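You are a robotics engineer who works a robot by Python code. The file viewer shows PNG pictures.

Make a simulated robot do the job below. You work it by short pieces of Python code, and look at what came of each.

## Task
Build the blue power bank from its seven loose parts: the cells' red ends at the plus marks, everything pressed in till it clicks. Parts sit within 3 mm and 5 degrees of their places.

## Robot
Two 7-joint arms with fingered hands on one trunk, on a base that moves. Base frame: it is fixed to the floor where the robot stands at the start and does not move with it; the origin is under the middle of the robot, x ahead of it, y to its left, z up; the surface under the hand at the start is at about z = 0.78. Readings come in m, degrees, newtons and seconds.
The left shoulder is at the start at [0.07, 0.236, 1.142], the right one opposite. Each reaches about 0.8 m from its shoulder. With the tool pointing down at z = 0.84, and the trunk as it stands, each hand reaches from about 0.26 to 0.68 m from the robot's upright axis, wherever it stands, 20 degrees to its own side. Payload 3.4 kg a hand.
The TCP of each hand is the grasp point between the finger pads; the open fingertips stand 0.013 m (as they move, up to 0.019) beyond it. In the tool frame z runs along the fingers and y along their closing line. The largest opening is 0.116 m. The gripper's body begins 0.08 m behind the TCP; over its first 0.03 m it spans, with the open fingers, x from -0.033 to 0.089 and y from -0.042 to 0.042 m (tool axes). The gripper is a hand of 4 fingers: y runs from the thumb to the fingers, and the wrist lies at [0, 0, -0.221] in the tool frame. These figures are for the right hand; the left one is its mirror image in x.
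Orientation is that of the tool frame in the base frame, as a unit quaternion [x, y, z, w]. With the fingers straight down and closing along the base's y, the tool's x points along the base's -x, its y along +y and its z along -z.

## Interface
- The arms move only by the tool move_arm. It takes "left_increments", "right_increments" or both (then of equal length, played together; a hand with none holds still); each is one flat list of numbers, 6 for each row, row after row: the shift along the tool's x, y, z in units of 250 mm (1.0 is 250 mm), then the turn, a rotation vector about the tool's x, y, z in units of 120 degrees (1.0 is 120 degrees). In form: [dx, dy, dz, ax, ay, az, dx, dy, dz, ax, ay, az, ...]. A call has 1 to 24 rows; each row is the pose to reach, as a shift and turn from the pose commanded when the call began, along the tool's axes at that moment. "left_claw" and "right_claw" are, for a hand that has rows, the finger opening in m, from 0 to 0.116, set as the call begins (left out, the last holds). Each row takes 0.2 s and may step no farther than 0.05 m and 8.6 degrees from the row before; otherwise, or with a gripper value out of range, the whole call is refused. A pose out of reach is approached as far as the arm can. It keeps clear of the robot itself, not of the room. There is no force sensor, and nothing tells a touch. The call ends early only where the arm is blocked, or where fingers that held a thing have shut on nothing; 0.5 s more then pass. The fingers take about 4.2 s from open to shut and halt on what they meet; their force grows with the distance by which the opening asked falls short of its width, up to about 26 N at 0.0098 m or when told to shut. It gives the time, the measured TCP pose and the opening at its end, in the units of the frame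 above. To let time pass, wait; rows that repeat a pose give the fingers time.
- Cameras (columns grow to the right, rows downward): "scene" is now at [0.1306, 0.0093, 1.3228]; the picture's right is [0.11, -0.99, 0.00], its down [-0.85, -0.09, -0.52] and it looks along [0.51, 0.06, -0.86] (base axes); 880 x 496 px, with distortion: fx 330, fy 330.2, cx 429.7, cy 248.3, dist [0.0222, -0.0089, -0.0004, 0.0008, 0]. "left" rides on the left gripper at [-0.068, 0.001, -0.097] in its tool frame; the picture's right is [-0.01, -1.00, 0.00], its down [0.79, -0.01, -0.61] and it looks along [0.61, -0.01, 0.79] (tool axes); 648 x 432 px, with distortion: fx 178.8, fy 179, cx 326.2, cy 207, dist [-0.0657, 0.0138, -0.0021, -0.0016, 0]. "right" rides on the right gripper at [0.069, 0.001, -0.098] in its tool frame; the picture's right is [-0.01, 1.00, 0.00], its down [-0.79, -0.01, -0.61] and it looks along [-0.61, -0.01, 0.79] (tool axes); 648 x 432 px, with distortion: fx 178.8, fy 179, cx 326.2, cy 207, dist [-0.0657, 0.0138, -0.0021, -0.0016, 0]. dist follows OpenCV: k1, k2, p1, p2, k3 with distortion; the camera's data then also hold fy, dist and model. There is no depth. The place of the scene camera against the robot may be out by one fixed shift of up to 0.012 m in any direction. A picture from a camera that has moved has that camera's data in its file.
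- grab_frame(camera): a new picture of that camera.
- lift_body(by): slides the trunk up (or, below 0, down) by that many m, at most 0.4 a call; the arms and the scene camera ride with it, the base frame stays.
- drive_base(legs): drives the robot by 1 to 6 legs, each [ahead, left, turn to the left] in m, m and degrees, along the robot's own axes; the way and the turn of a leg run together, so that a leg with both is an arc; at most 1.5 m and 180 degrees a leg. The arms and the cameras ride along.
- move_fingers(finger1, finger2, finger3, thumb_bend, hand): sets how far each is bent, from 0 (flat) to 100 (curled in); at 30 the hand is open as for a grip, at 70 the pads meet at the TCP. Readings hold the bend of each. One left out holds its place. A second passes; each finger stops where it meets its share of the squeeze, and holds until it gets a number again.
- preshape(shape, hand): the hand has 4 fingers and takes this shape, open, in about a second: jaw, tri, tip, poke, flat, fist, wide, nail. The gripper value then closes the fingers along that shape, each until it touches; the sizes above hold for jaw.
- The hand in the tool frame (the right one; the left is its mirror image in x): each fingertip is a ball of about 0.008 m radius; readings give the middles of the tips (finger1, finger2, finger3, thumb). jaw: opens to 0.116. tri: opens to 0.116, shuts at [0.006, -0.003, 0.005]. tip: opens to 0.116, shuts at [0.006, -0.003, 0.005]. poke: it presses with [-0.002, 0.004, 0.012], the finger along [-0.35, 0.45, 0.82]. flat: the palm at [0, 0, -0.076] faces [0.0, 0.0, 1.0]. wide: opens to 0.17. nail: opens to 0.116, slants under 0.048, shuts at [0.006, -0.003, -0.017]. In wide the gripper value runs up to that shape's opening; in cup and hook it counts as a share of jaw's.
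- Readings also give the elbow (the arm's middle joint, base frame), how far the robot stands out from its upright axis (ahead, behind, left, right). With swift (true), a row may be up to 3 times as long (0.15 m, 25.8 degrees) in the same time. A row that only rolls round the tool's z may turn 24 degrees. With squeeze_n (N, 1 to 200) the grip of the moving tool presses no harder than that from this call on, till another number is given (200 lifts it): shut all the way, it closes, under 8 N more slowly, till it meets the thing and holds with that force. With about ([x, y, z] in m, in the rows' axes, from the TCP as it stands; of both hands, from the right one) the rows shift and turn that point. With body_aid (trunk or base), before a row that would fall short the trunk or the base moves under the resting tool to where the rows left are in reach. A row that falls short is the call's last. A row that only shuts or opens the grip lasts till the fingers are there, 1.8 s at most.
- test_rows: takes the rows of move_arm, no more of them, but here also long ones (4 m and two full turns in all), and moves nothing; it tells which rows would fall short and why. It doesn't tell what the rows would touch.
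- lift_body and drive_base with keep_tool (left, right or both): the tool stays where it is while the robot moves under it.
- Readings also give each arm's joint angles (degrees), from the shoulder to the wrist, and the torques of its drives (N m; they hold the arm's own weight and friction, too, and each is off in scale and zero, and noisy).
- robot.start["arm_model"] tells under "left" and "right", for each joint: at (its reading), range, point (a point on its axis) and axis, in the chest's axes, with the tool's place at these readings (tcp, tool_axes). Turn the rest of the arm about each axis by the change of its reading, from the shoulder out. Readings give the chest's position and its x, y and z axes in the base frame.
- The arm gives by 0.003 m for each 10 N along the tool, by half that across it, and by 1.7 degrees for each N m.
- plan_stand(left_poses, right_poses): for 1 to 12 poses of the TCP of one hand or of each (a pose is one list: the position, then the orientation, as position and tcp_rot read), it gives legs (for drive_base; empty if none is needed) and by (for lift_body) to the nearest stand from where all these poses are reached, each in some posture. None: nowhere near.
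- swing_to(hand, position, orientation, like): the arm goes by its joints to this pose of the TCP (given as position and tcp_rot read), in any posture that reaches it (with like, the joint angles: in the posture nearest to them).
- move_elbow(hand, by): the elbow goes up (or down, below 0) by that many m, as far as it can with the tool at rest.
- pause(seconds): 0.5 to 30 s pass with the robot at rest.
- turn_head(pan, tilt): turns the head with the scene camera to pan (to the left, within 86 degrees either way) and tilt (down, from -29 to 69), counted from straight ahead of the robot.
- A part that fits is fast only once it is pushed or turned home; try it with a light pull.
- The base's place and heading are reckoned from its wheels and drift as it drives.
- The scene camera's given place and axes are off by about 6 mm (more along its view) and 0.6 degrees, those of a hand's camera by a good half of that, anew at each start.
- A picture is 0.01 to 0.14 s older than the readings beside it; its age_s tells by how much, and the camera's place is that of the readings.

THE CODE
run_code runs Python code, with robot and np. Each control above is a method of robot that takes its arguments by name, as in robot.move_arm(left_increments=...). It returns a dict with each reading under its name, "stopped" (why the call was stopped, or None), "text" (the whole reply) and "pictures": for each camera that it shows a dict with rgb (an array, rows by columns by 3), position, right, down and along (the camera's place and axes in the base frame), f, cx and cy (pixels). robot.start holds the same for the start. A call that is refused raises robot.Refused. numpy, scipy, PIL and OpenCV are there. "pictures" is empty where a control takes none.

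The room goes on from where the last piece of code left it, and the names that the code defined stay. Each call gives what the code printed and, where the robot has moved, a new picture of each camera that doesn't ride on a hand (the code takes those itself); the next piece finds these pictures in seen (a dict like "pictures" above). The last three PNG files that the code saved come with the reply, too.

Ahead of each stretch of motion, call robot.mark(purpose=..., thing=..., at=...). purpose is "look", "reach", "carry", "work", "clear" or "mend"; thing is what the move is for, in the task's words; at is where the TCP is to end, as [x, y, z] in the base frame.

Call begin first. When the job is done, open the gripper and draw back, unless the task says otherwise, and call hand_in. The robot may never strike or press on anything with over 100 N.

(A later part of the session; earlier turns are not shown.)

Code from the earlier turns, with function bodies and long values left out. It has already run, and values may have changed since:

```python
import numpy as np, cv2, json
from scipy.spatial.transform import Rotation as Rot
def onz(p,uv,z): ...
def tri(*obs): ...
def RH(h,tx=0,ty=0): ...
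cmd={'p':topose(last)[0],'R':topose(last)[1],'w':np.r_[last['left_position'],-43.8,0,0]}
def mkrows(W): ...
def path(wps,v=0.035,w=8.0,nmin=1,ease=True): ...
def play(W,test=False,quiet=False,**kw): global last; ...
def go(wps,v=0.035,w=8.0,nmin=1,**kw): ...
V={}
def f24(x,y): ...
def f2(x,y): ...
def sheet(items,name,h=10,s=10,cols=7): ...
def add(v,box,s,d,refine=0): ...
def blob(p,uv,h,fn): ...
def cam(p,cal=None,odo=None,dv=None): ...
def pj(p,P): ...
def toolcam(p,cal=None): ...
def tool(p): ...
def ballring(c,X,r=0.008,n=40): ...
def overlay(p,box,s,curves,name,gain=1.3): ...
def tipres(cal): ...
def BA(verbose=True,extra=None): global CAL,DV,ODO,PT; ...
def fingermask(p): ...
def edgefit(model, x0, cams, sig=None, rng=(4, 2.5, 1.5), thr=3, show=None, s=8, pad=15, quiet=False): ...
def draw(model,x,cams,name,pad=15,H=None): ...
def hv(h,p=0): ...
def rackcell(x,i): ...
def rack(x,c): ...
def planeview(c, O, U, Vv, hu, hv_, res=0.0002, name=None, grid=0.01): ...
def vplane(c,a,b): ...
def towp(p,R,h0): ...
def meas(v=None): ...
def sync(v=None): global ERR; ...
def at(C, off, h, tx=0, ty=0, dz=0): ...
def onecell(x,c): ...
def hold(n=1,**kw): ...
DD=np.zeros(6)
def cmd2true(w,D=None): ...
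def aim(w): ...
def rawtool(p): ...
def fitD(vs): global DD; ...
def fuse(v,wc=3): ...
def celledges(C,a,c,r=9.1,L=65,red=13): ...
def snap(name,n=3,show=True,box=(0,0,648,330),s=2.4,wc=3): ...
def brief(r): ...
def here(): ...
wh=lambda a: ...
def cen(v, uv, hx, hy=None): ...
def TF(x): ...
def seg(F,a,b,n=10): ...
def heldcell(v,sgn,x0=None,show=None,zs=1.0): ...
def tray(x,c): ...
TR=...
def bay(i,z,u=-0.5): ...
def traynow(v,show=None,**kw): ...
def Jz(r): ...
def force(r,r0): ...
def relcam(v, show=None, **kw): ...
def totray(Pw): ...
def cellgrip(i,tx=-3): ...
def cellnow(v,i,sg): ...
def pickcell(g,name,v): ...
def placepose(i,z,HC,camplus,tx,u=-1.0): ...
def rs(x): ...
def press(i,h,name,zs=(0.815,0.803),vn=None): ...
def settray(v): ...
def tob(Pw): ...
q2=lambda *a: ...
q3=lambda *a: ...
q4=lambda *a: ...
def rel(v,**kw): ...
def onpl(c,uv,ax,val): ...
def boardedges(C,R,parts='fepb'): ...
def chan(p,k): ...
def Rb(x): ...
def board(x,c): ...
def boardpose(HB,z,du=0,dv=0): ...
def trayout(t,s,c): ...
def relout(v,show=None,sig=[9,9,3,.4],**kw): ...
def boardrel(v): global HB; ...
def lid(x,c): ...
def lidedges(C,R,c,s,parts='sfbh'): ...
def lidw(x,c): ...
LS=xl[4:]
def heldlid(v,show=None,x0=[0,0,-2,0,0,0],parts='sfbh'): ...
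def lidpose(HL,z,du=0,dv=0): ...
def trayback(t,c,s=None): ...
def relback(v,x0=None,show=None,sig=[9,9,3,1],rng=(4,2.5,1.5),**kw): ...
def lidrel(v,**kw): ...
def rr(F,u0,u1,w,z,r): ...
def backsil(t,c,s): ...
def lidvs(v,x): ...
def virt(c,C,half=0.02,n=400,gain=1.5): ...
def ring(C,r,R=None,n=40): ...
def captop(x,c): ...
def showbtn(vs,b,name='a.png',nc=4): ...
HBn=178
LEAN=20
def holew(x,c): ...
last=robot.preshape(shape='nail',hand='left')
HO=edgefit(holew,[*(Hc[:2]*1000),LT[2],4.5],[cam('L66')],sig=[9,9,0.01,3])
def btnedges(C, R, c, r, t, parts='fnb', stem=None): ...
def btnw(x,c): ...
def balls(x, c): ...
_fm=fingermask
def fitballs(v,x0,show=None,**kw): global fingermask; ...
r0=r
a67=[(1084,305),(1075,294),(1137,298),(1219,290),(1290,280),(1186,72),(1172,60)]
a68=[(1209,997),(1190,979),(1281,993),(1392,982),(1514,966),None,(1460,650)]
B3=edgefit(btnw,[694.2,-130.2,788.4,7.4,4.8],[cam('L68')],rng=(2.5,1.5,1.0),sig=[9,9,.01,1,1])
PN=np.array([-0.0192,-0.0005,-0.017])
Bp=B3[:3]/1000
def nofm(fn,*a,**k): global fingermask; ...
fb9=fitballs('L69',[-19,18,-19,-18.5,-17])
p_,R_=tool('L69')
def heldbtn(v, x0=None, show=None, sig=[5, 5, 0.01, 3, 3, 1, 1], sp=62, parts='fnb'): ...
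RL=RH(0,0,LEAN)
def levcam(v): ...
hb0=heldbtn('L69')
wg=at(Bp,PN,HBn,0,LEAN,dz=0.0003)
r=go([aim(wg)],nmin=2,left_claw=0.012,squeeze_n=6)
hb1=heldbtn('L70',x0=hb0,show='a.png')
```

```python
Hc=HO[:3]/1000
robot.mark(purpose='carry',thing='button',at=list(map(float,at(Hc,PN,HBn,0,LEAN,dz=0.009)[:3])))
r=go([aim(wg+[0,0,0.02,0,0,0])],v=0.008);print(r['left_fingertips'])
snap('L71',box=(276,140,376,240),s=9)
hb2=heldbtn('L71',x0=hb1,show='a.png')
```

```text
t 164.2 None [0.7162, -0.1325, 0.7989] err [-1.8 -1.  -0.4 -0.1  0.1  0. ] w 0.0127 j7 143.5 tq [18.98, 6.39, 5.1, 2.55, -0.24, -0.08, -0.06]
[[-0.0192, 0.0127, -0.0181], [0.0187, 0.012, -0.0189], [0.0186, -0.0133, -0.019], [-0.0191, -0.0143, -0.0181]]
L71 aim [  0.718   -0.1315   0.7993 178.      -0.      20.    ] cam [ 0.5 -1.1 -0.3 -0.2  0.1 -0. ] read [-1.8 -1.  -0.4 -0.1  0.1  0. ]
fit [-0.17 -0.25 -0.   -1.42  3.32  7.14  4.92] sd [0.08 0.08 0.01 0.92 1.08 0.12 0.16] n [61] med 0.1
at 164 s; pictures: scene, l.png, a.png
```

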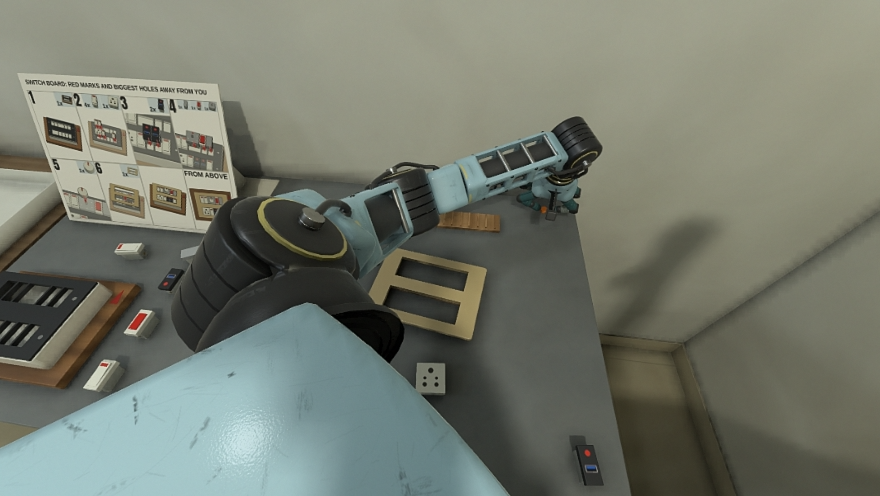

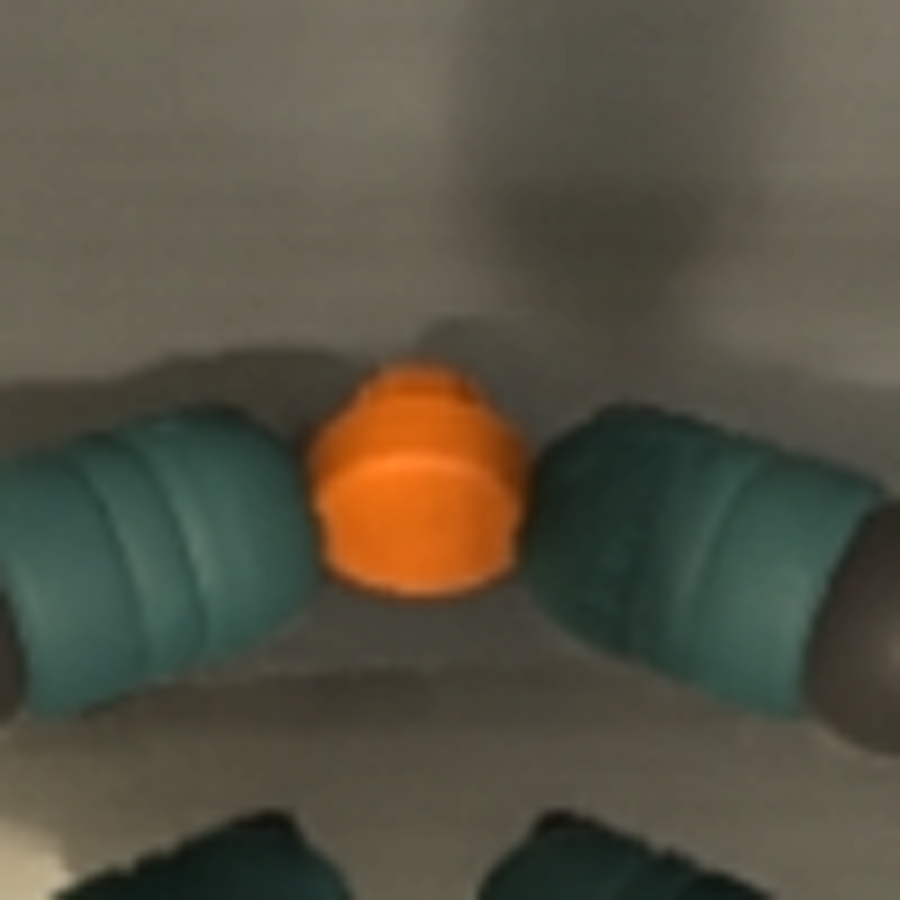

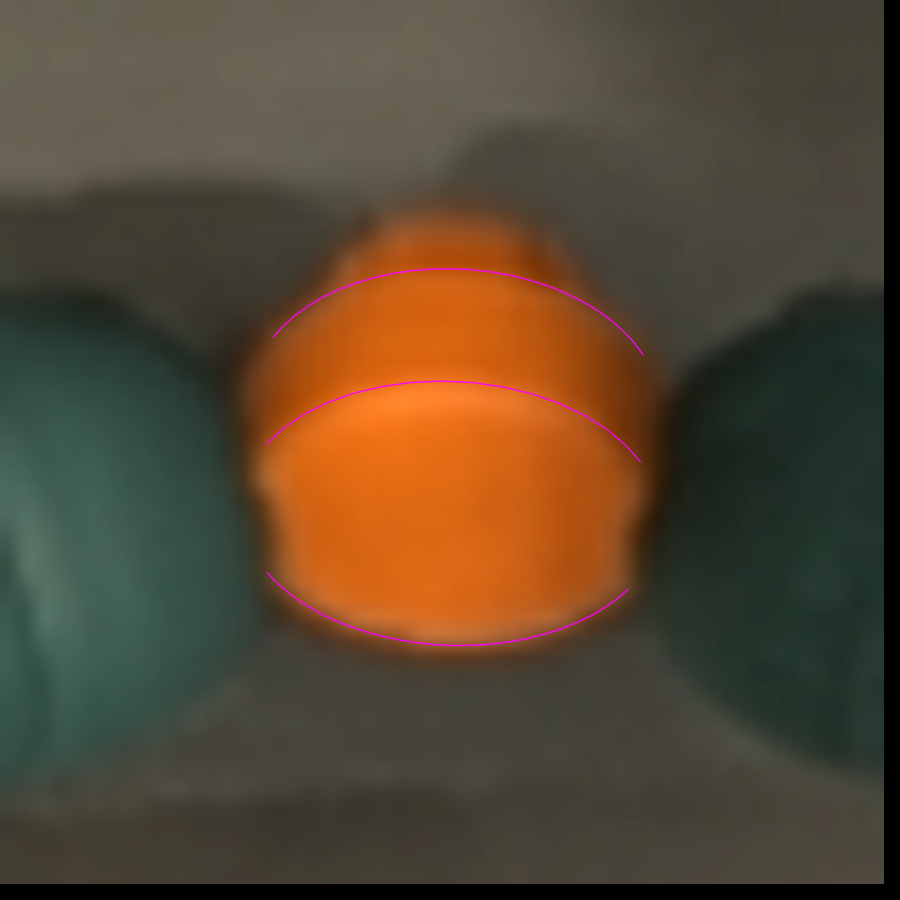

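```python
HH=222
wps=[aim(at([0.675,-0.08,0.845],PN,HBn+4,0,LEAN)),aim(at([0.60,0.14,0.86],PN,203,0,LEAN)),aim(at(Hc+[0.002,-0.004,0],PN,HH,0,LEAN,dz=0.042)),aim(at(Hc,PN,HH,0,LEAN,dz=0.024))]
W=path(wps,v=0.03,w=6);print(len(W));play(W,test=True)
tt=robot.test_rows(left_increments=mkrows(W[:24]))['text']
if tt.startswith('every row') and len(W)<=24:
    r=play(W);r0=r;print(r['left_fingertips'],r['left_joint angles'])
    snap('L72',box=(176,90,476,290),s=5)
    hb3=heldbtn('L72',x0=hb2,show='a.png')
```

```text
20
every row is in reach
left fingertips at the last pose, as now bent (base frame): [[0.518, 0.328, 0.828], [0.544, 0.353, 0.842], [0.527, 0.371, 0.842], [0.5, 0.348, 0.828]]
t 168.6 None [0.5267, 0.3538, 0.82] err [-0.7 -0.9  1.9 -0.2  0.2  0.1] w 0.0127 j7 141.1 tq [-5.37, 7.06, 5.41, 2.23, -0.43, -0.23, -0.02]
[[-0.0192, 0.0127, -0.0181], [0.0187, 0.012, -0.0189], [0.0186, -0.0133, -0.019], [-0.0191, -0.0143, -0.0181]] [-50.6, 21.6, 65.6, 121.4, -140.9, 90.0, 141.1]
L72 aim [  0.5274   0.3547   0.8181 222.      -0.      20.    ] cam [ 1.3 -0.6 -0.8 -0.2  0.1  0. ] read [-0.7 -0.9  1.9 -0.2  0.2  0.1]
fit [-0.06 -0.37 -0.   -0.24  2.89  7.27  4.7 ] sd [0.08 0.08 0.01 0.9  1.04 0.12 0.16] n [61] med 0.1
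at 169 s; pictures: scene, l.png, a.png
```

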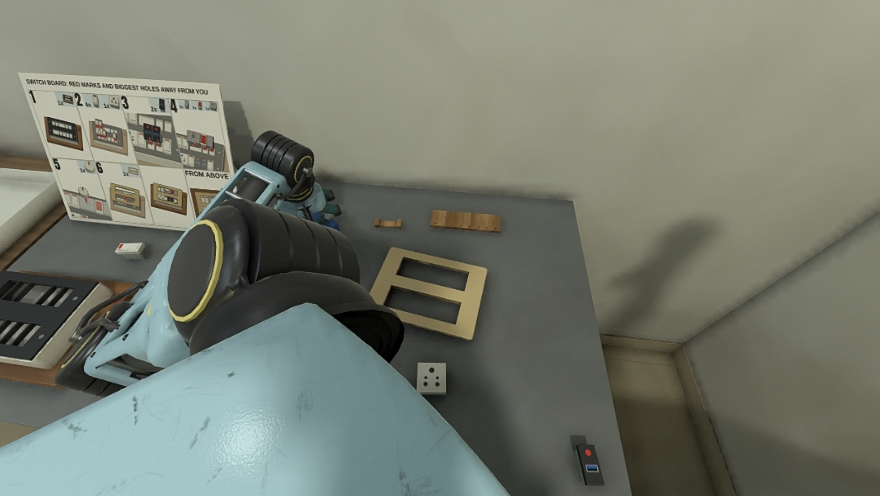

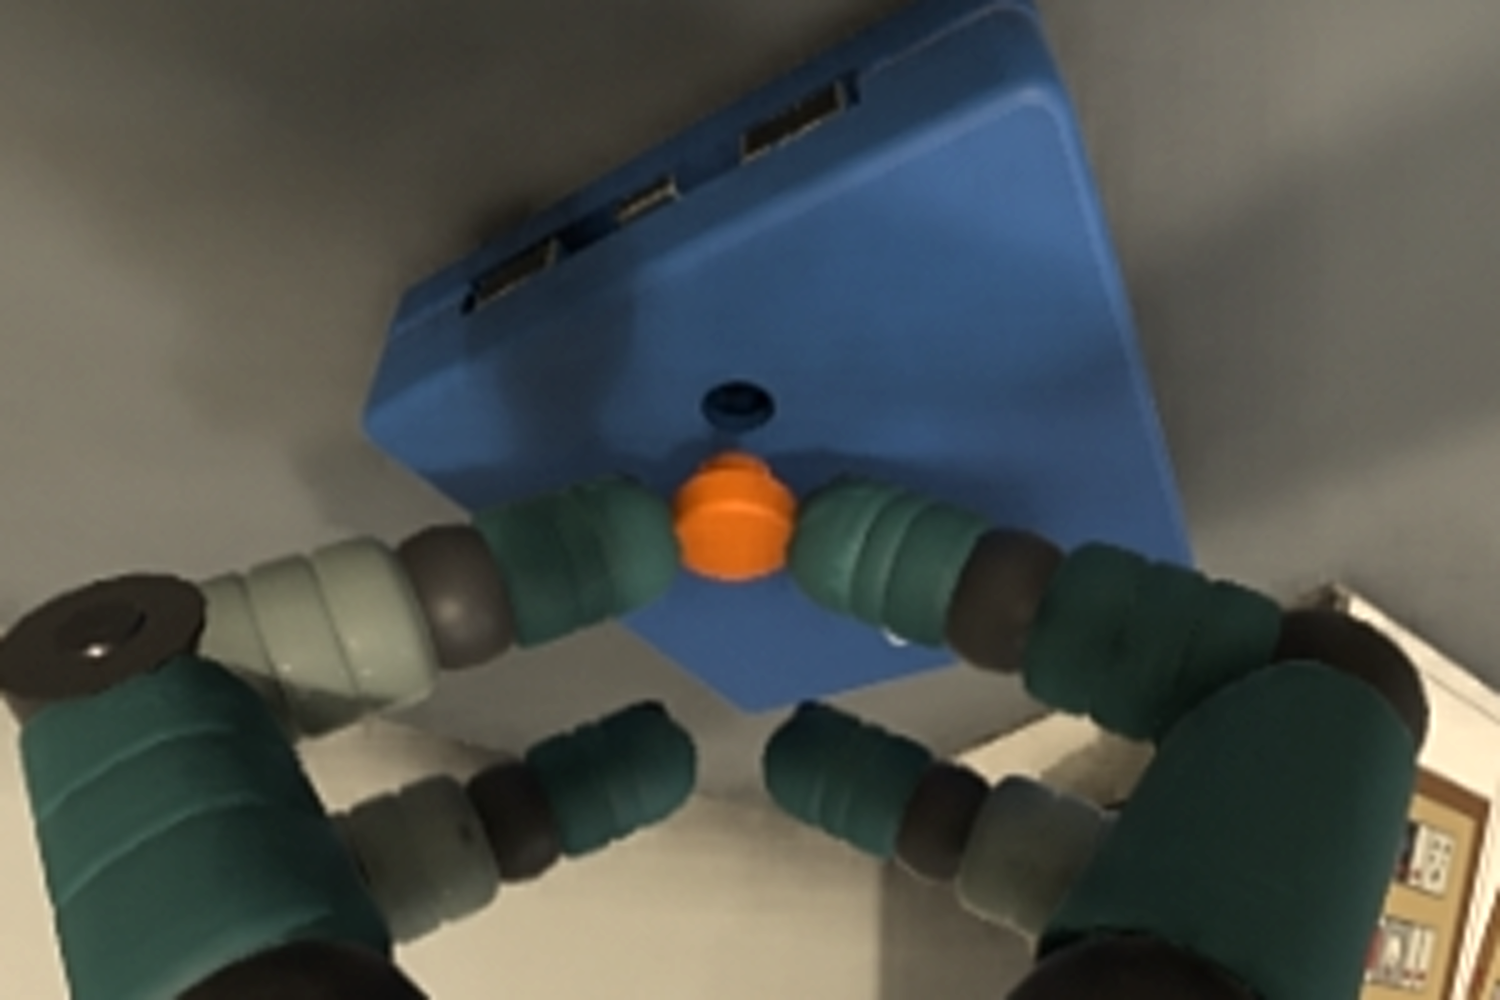

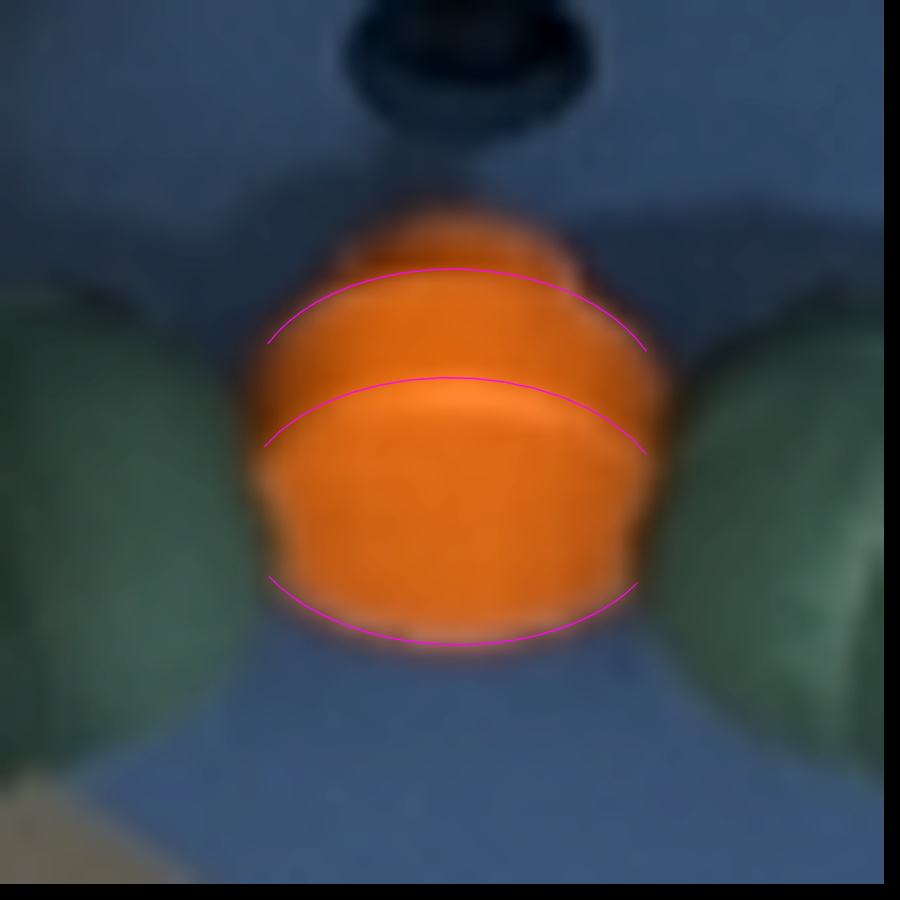

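```python
print(last['left_elbow'])
def lidlev(x,c):
    # x: hole centre (mm) and lid heading in the levelled hand frame, tilts
    hl,hw,H,uh=LS;rf=2.0;R=Rot.from_euler('xy',x[4:6],degrees=True)*Rot.from_euler('z',x[3],degrees=True);C=x[:3]/1000-R.apply([uh/1000,0,0])
    F=lambda q:C+R.apply(np.array(q,float))/1000;D=lambda d:R.apply(np.array(d,float));o=R.inv().apply(c['position']-C)*1000
    def sil(ax,k,half):
        d=np.array([k*(half-rf)-o[ax],-rf-o[2]]);n=np.array([-d[1],d[0]])/np.linalg.norm(d);n*=np.sign(n[0]*k);return k*(half-rf)+rf*n[0],-rf+rf*n[1]
    E=[]
    y,z=sil(1,1,hw);E.append((seg(F,(hl-6,y,z),(hl-26,y,z),14),D((0,-1,0)),'R',-1))
    y,z=sil(1,-1,hw);E.append((seg(F,(hl-6,y,z),(-20,y,z),30),D((0,1,0)),'R',-1))
    xx,z=sil(0,-1,hl);E.append((seg(F,(xx,-5,z),(xx,22,z),12),D((1,0,0)),'R',-1))
    t=np.radians(np.linspace(*c.get('harc',(-180,180)),40))-np.radians(x[3]);N=np.c_[np.cos(t),np.sin(t),0*t]
    if c.get('hole',True): E.append((F(N*4.75+[uh,0,0]),D(N),'B',1))
    return E
hl0=edgefit(holew,[0,0,-24,4.75],[levcam('L72')],sig=[9,9,.01,1])
ll=edgefit(lidlev,[*hl0[:3],TR[2]-HH,0,0],[levcam('L72')],sig=[9,9,9,3,.2,.2],show='a.png')
def stemfit(v,hb,show=None):
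    def m(x,c):
        t=np.radians(np.linspace(-55,55,20));N=np.c_[np.cos(t),np.sin(t),0*t]
        return [((x[:3]+N*x[3])/1000,-N,'R',1)]
    return nofm(edgefit,m,[hb[0],hb[1],-10,4.0],[levcam(v)],sig=[5,5,.01,2],rng=(2,1.2,1),show=show)
for v,hb in (('L69',hb0),('L70',hb1),('L71',hb2),('L72',hb3)): st=stemfit(v,hb,'l.png')
```

```text
[0.1677, 0.3374, 0.9791]
fit [ -3.06  -0.69 -24.     4.79] sd [0.09 0.07 0.01 0.06] n [40] med 0.1
fit [ -5.11  -0.37 -25.73  30.63   0.36   0.6 ] sd [0.16 0.09 0.19 0.15 0.18 0.17] n [96] med 0.18
fit [  1.48   0.76 -10.     3.06] sd [0.86 0.25 0.01 0.75] n [17] med 0.16
fit [ -2.17  -0.27 -10.     4.91] sd [0.62 0.16 0.01 0.53] n [19] med 0.1
fit [ -0.89  -0.28 -10.     4.61] sd [0.82 0.24 0.01 0.74] n [18] med 0.05
fit [ -0.84  -0.39 -10.     4.68] sd [0.61 0.16 0.01 0.52] n [19] med 0.08
at 169 s; pictures: a.png, l.png
```

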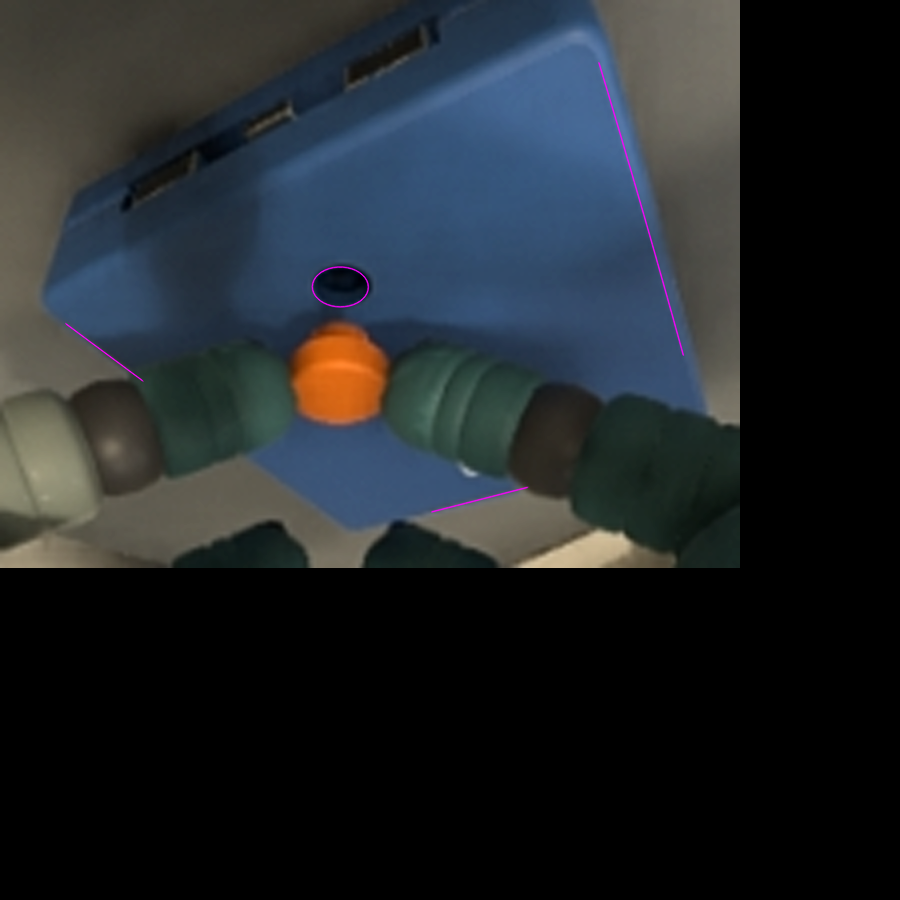

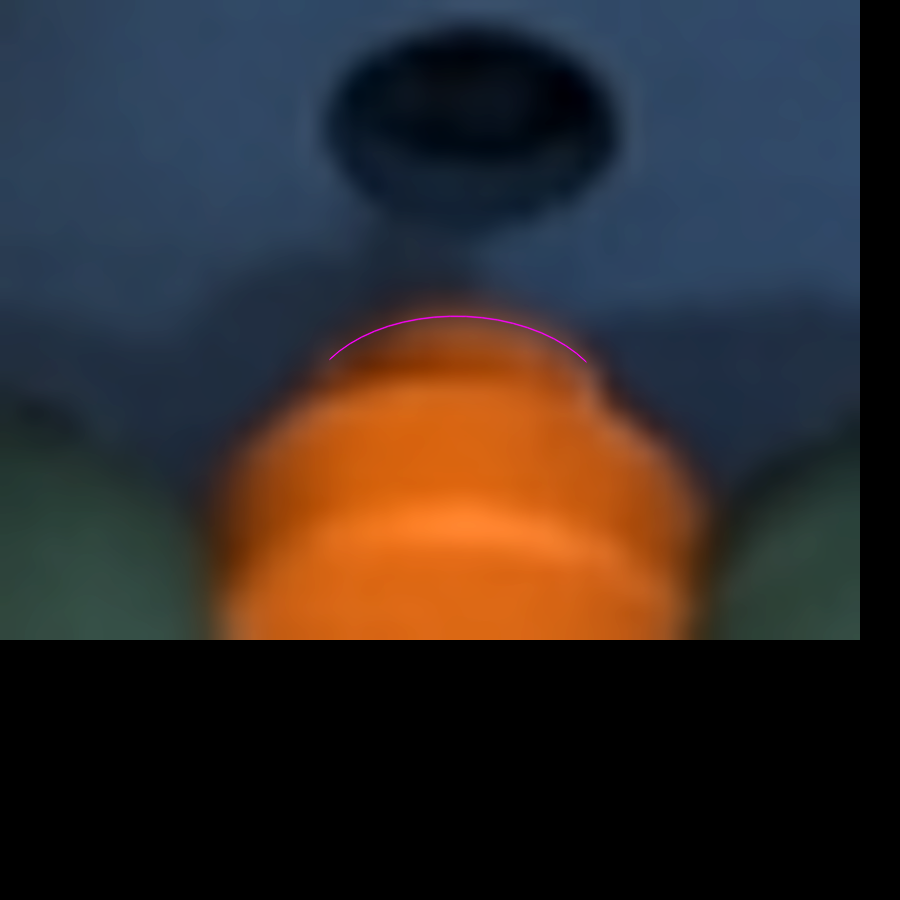

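```python
def lidlev(x,c):
    hl,hw,H,uh=LS;rf=2.0;rc=5.5;R=Rot.from_euler('xy',x[4:6],degrees=True)*Rot.from_euler('z',x[3],degrees=True);C=x[:3]/1000-R.apply([uh/1000,0,0])
    F=lambda q:C+R.apply(np.array(q,float))/1000;D=lambda d:R.apply(np.array(d,float));o=R.inv().apply(c['position']-C)*1000
    def sil(ax,k,half):
        d=np.array([k*(half-rf)-o[ax],-rf-o[2]]);n=np.array([-d[1],d[0]])/np.linalg.norm(d);n*=np.sign(n[0]*k);return k*(half-rf)+rf*n[0],-rf+rf*n[1]
    E=[]
    y,z=sil(1,1,hw);E.append((seg(F,(hl-6,y,z),(hl-c.get('ll',24),y,z),14),D((0,-1,0)),'R',-1))
    E.append((seg(F,(-hl+6,y,z),(-hl+c.get('lb',40),y,z),14),D((0,-1,0)),'R',-1))
    E.append((seg(F,(hl-14,-hw,-24),(0,-hw,-24),30),D((0,1,0)),'R',-1))
    xx,z=sil(0,-1,hl);E.append((seg(F,(xx,-5,z),(xx,22,z),12),D((1,0,0)),'R',-1))
    cc=np.array([hl-rc,hw-rc]);d=cc-o[:2];n=np.array([-d[1],d[0]])/np.linalg.norm(d);n*=np.sign(n[0]);q=cc+rc*n
    E.append((seg(F,(*q,-3),(*q,-15),12),D((-n[0],-n[1],0)),'R',-1))
    t=np.radians(np.linspace(*c.get('harc',(-180,180)),40))-np.radians(x[3]);N=np.c_[np.cos(t),np.sin(t),0*t]
    if c.get('hole',True): E.append((F(N*4.75+[uh,0,0]),D(N),'B',1))
    return E
ll=edgefit(lidlev,[*hl0[:3],TR[2]-HH,0,0],[levcam('L72')],sig=[9,9,9,3,.2,.2],show='a.png')
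ll2=edgefit(lidlev,ll,[dict(levcam('L72'),hole=False)],sig=[9,9,9,3,.2,.2])
hl1=edgefit(holew,[*ll[:3],4.75],[levcam('L72')],sig=[9,9,.01,1])
def nudge(dx,dy,dz):
    w=cmd['w'].copy();w[:3]+=Rot.from_rotvec(DD[3:],degrees=True).inv().apply(Rot.from_euler('z',HH,degrees=True).apply([dx,dy,dz]))/1000;return w
if abs(ll[2]+24)<1.5:
    dx,dy=hl1[0]+0.1,hl1[1]+0.37
    r=go([nudge(dx,dy,-5),nudge(dx,dy,ll[2]+13.5)],v=0.005);print(force(r,r0))
    snap('L73',box=(176,90,476,290),s=5)
    hb4=heldbtn('L73',x0=hb3);stemfit('L73',hb4)
    ll3=edgefit(lidlev,[0,-.4,-13.5,*ll[3:]],[dict(levcam('L73'),harc=(-70,70),ll=16)],sig=[9,9,9,3,.2,.2],show='b.png')
```

```text
fit [ -1.1   -0.74 -22.21  30.35  -0.34  -0.91] sd [0.12 0.06 0.11 0.16 0.13 0.11] n [114] med 0.13
fit [ -0.88  -0.67 -22.3   30.52  -0.37  -0.81] sd [0.18 0.12 0.14 0.22 0.16 0.17] n [73] med 0.1
fit [ -1.19  -0.7  -22.21   4.69] sd [0.09 0.07 0.01 0.06] n [40] med 0.11
at 169 s; pictures: a.png
```

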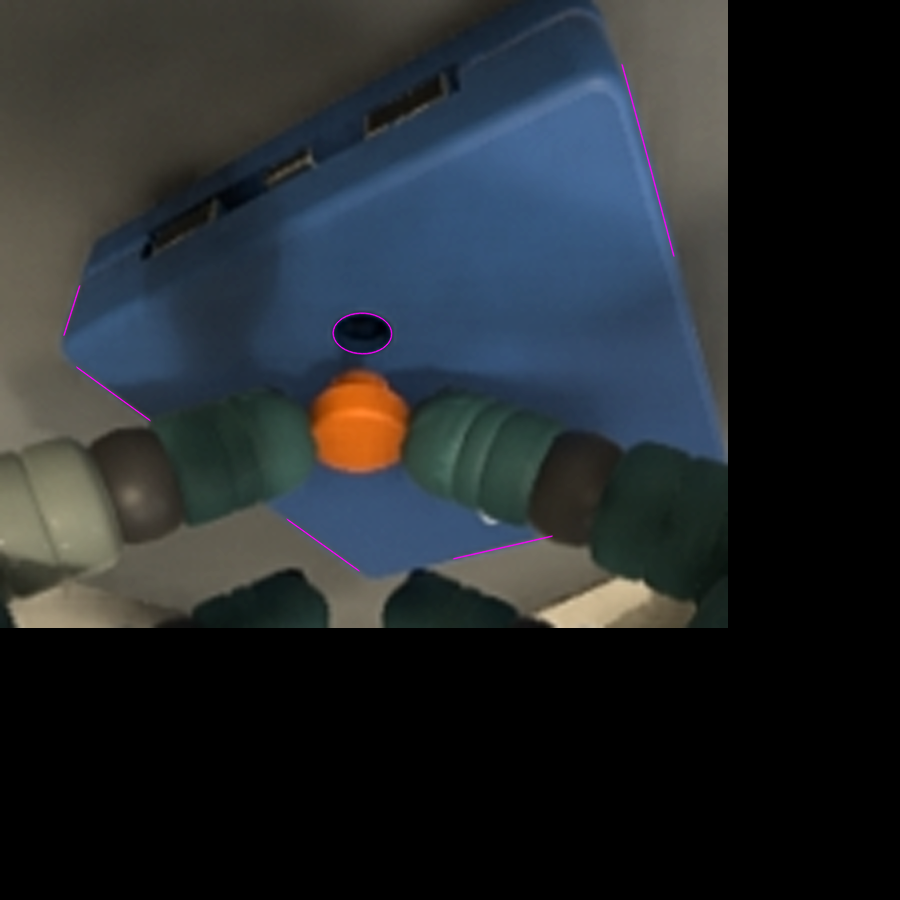

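```python
llf=edgefit(lidlev,ll,[levcam('L72')],sig=[9,9,9,3,2,2])
dx,dy=-1.7,-0.33
r=go([nudge(dx,dy,-5),nudge(dx,dy,-9.3)],v=0.005);print(force(r,r0))
snap('L73',box=(276,150,376,230),s=10)
hb4=heldbtn('L73',x0=hb3);stemfit('L73',hb4)
ll3=edgefit(lidlev,[0.5,-.4,-13,*ll[3:]],[dict(levcam('L73'),harc=(-70,70),ll=12,lb=30)],sig=[9,9,9,3,.2,.2],show='a.png')
```

```text
fit [ -1.12  -0.68 -22.13  30.28  -0.55  -1.07] sd [0.11 0.07 0.1  0.15 0.14 0.11] n [114] med 0.1
t 169.5 None [0.5282, 0.3551, 0.8086] err [-0.2 -1.  -0.2 -0.2  0.2  0.1] w 0.0127 j7 140.9 tq [-4.14, 7.16, 5.36, 2.3, -0.45, -0.22, 0.02]
-0.5
L73 aim [  0.5284   0.3561   0.8088 222.      -0.      20.    ] cam [-0.4 -1.6 -0.3 -0.2  0.1  0.1] read [-0.2 -1.  -0.2 -0.2  0.2  0.1]
fit [-0.14 -0.37  0.    0.04  2.41  7.28  4.75] sd [0.08 0.08 0.01 0.89 1.02 0.12 0.15] n [62] med 0.1
fit [ -0.67  -0.35 -10.     4.62] sd [0.53 0.13 0.01 0.44] n [20] med 0.01
fit [ -1.27  -0.12 -14.06  29.6    0.29  -0.88] sd [0.13 0.13 0.12 0.21 0.17 0.14] n [115] med 0.25
at 170 s; pictures: scene, l.png, a.png
```

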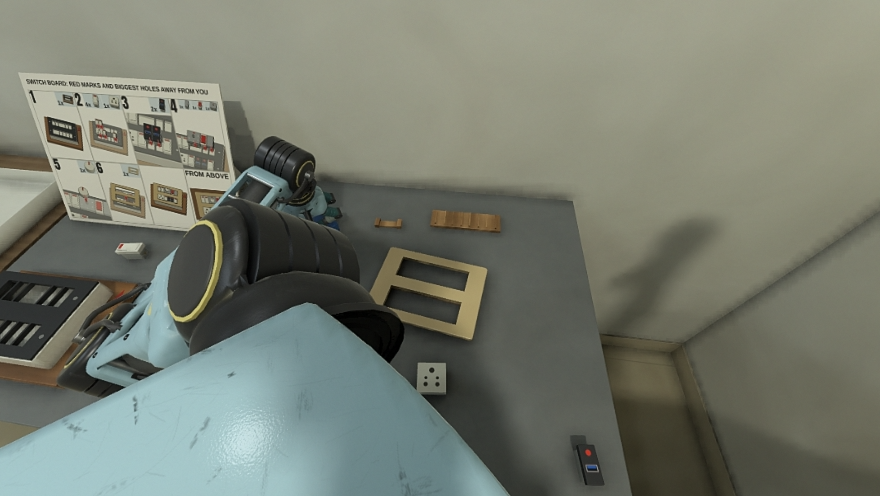

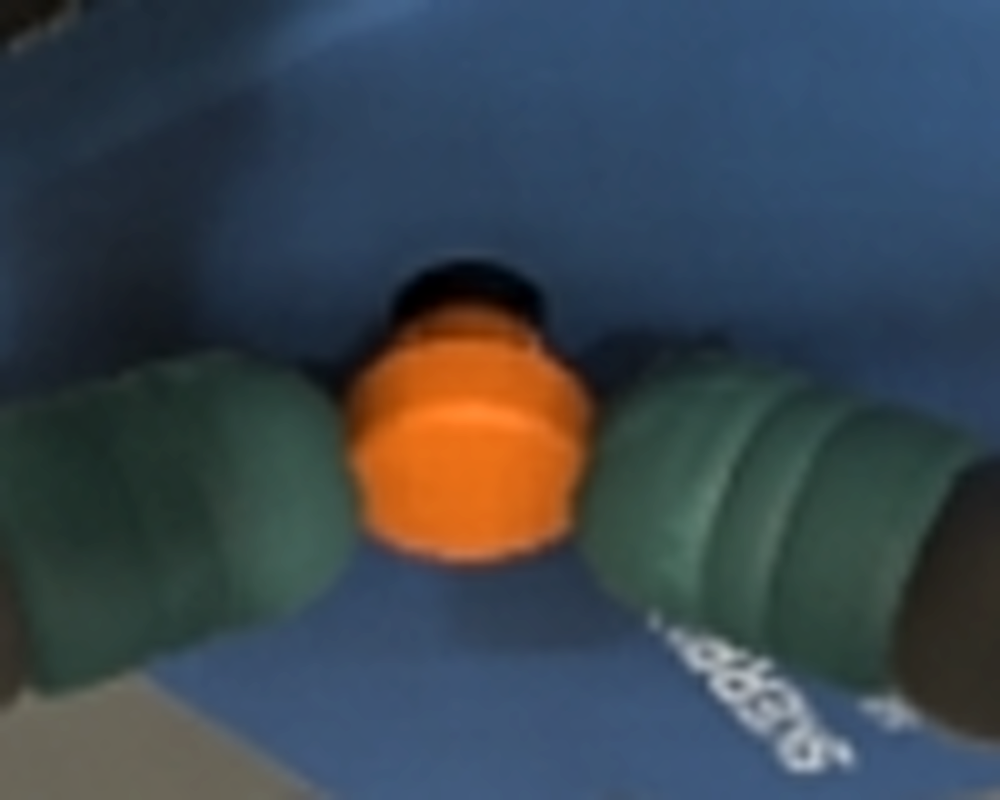

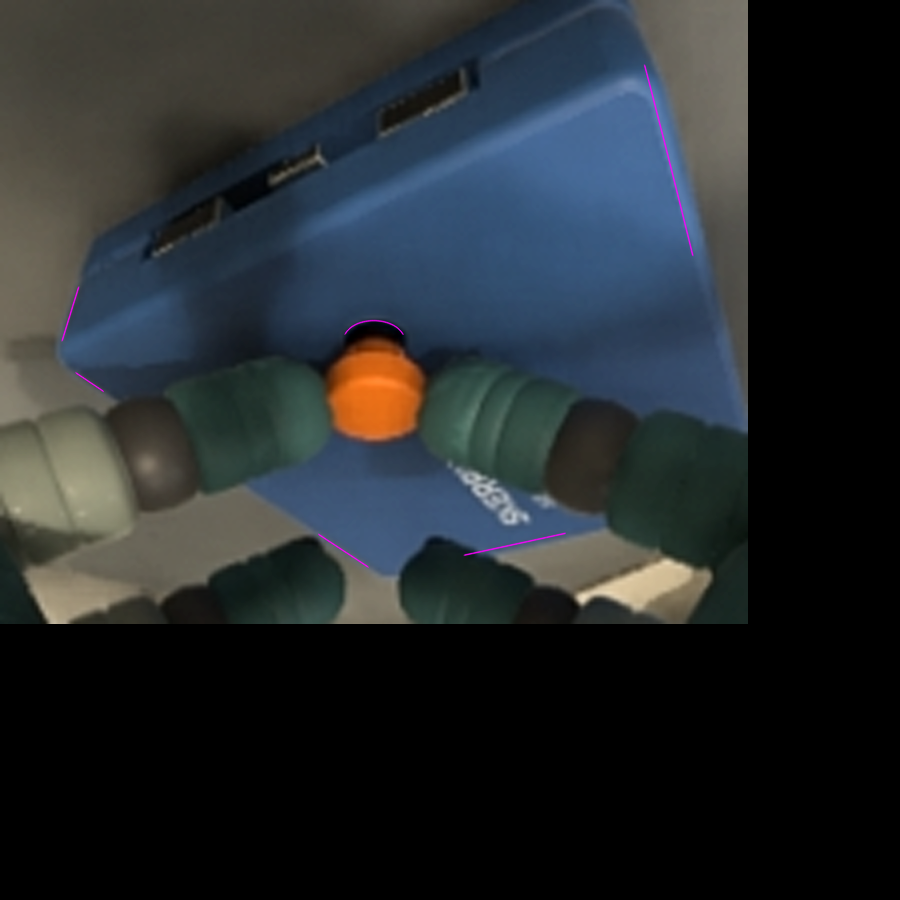

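```python
_lidlev=lidlev
def lidlev2(x,c):
    E=_lidlev(x,c)
    return [(e[0],e[1],'b',1) if i in(2,) else e for i,e in enumerate(E)]
la=edgefit(lidlev2,ll,[dict(levcam('L72'),harc=(-70,70),ll=12,lb=30)],sig=[9,9,9,3,.2,.2])
lb=edgefit(lidlev2,[0.5,-.4,-13,*ll[3:]],[dict(levcam('L73'),harc=(-70,70),ll=12,lb=30)],sig=[9,9,9,3,.2,.2],show='a.png')
def holearc(v,z,x0=(0,-.3),a=80,show=None):
    def m(x,c):
        t=np.radians(np.linspace(-a,a,30));N=np.c_[np.cos(t),np.sin(t),0*t]
        return [((np.r_[x[:2],z]+N*4.72)/1000,N,'B',1)]
    return nofm(edgefit,m,x0,[levcam(v)],rng=(3,1.5,1),show=show)
holearc('L72',-22.2,(-1.2,-.7));holearc('L73',-12.9,show='l.png')
```

```text
fit [ -1.04  -0.74 -22.05  30.38  -0.55  -1.08] sd [0.09 0.07 0.09 0.13 0.12 0.09] n [121] med 0.11
fit [  0.81  -0.54 -12.16  30.44  -0.58  -1.05] sd [0.08 0.07 0.07 0.13 0.11 0.09] n [120] med 0.1
fit [-1.27 -0.72] sd [0.09 0.08] n [30] med 0.05
fit [-0.08 -0.4 ] sd [0.09 0.08] n [30] med 0.1
at 170 s; pictures: a.png, l.png
```

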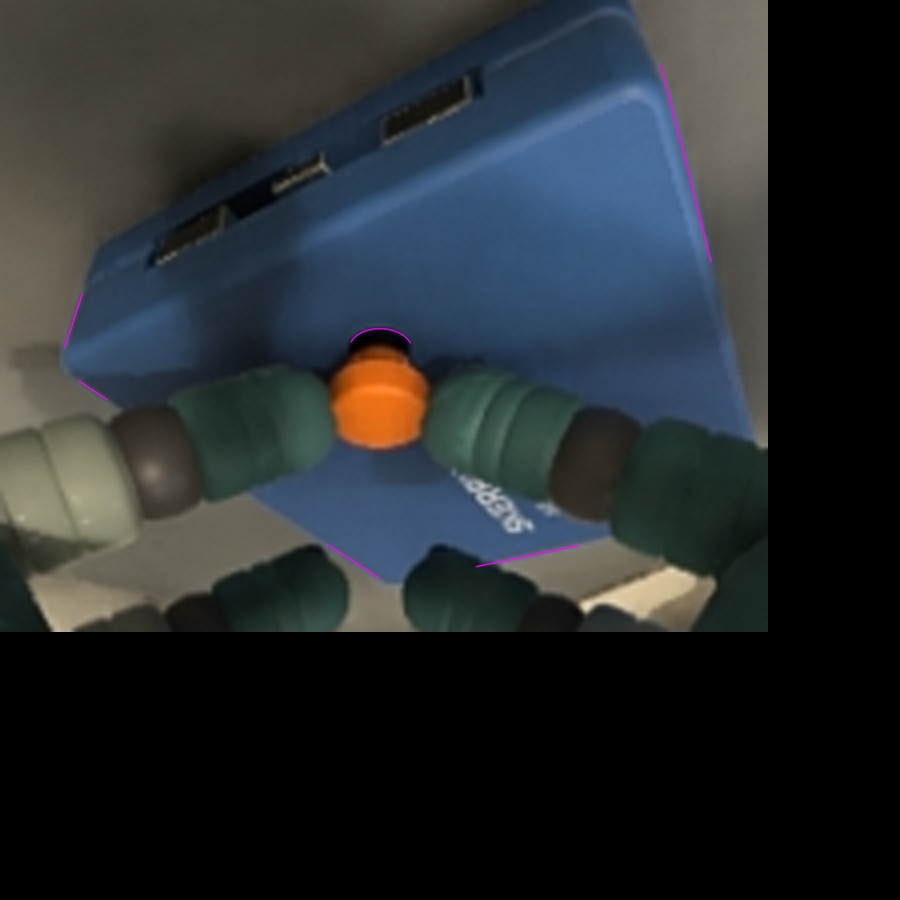

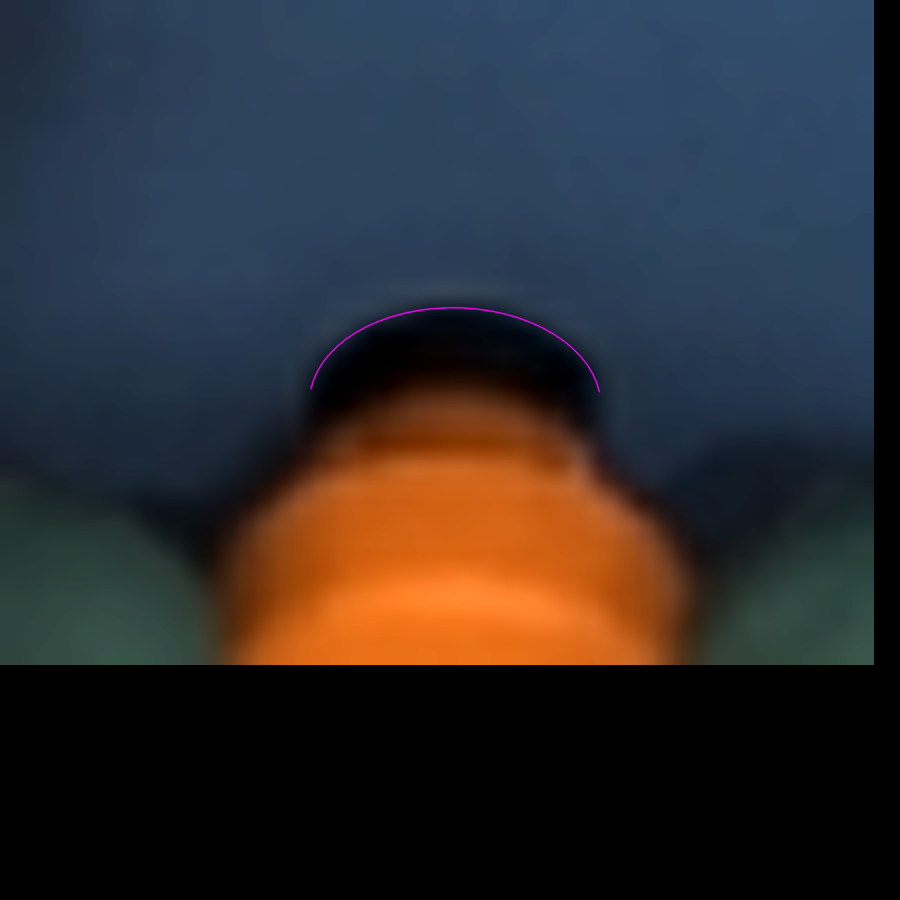

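```python
r=go([nudge(0.5,-0.05,-1.5),nudge(0.5,-0.05,-3.2)],v=0.002);print(force(r,r0),r['left_fingertips'])
snap('L74',box=(276,150,376,230),s=10)
hb5=heldbtn('L74',x0=hb4);stemfit('L74',hb5)
lc=edgefit(lidlev2,[0.3,-.5,-9,*lb[3:]],[dict(levcam('L74'),hole=False,ll=10,lb=24)],sig=[9,9,9,3,.2,.2],show='a.png')
```

```text
t 170.3 None [0.5284, 0.3553, 0.8058] err [ 0.4 -0.5  0.2 -0.2  0.2  0.1] w 0.0127 j7 141.0 tq [-4.89, 6.88, 4.71, 2.08, -0.23, -0.13, 0.04]
1.3 [[-0.0192, 0.0127, -0.0181], [0.0187, 0.012, -0.0189], [0.0186, -0.0133, -0.019], [-0.0191, -0.0143, -0.0181]]
L74 aim [  0.528    0.3558   0.8056 222.      -0.      20.    ] cam [ 0.4 -1.9 -1.6 -0.3  0.1  0.1] read [ 0.4 -0.5  0.2 -0.2  0.2  0.1]
fit [-0.13 -0.36 -0.   -0.08  2.48  7.27  4.76] sd [0.08 0.08 0.01 0.88 1.03 0.12 0.15] n [62] med 0.09
fit [ -0.14  -0.57 -10.     3.84] sd [0.79 0.21 0.01 0.7 ] n [17] med 0.08
fit [ 0.19 -1.06 -9.26 30.48 -0.44 -0.95] sd [0.16 0.14 0.13 0.24 0.18 0.17] n [73] med 0.11
at 170 s; pictures: scene, l.png, a.png
```

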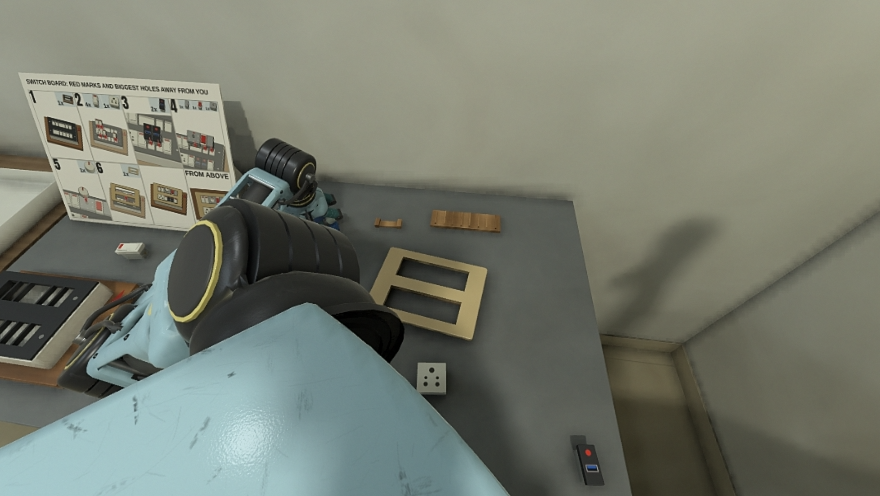

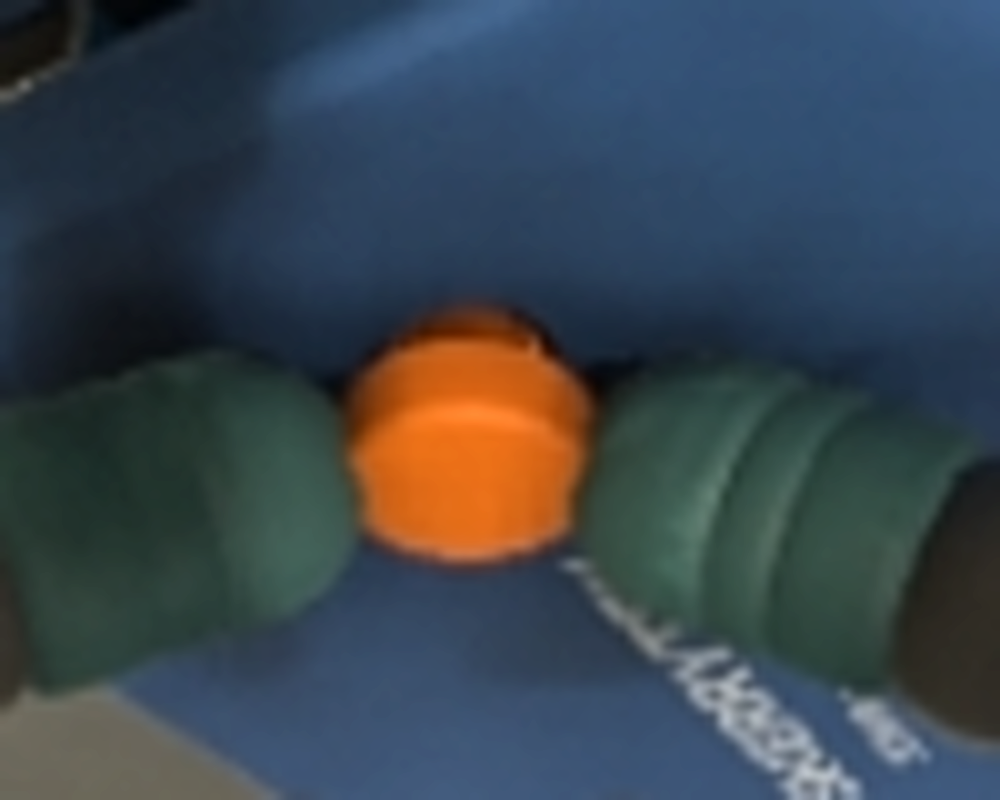

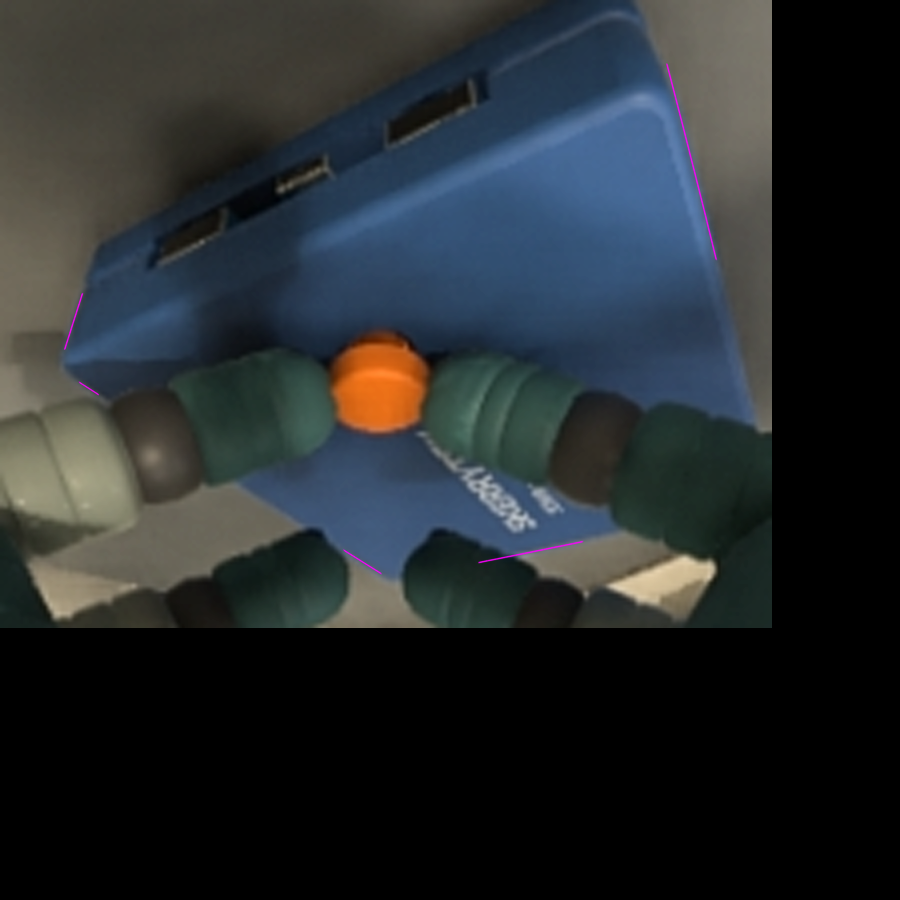

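```python
r=go([nudge(0.0,-0.25,0.1)],nmin=1,left_claw=0.019);print(force(r,r0),r['left_fingertips'])
snap('L75',box=(276,150,376,230),s=10)
ld=edgefit(lidlev2,lc,[dict(levcam('L75'),hole=False,ll=10,lb=24)],sig=[9,9,9,3,.2,.2])
```

```text
t 171.1 None [0.5272, 0.3546, 0.8051] err [-0.6 -1.4 -0.6 -0.2  0.2  0.1] w 0.0183 j7 140.8 tq [-5.23, 6.81, 5.3, 2.22, -0.41, -0.17, -0.01]
0.4 [[-0.0193, 0.0159, -0.0185], [0.0195, 0.015, -0.0195], [0.0195, -0.0152, -0.0192], [-0.0191, -0.0162, -0.0187]]
L75 aim [  0.5278   0.356    0.8057 222.      -0.      20.    ] cam [ 0.5 -0.6 -1.  -0.3  0.1  0. ] read [-0.6 -1.4 -0.6 -0.2  0.2  0.1]
fit [ 0.25 -0.57 -9.37 30.32 -0.29 -0.87] sd [0.15 0.13 0.13 0.21 0.18 0.17] n [77] med 0.11
at 171 s; pictures: scene, l.png
```

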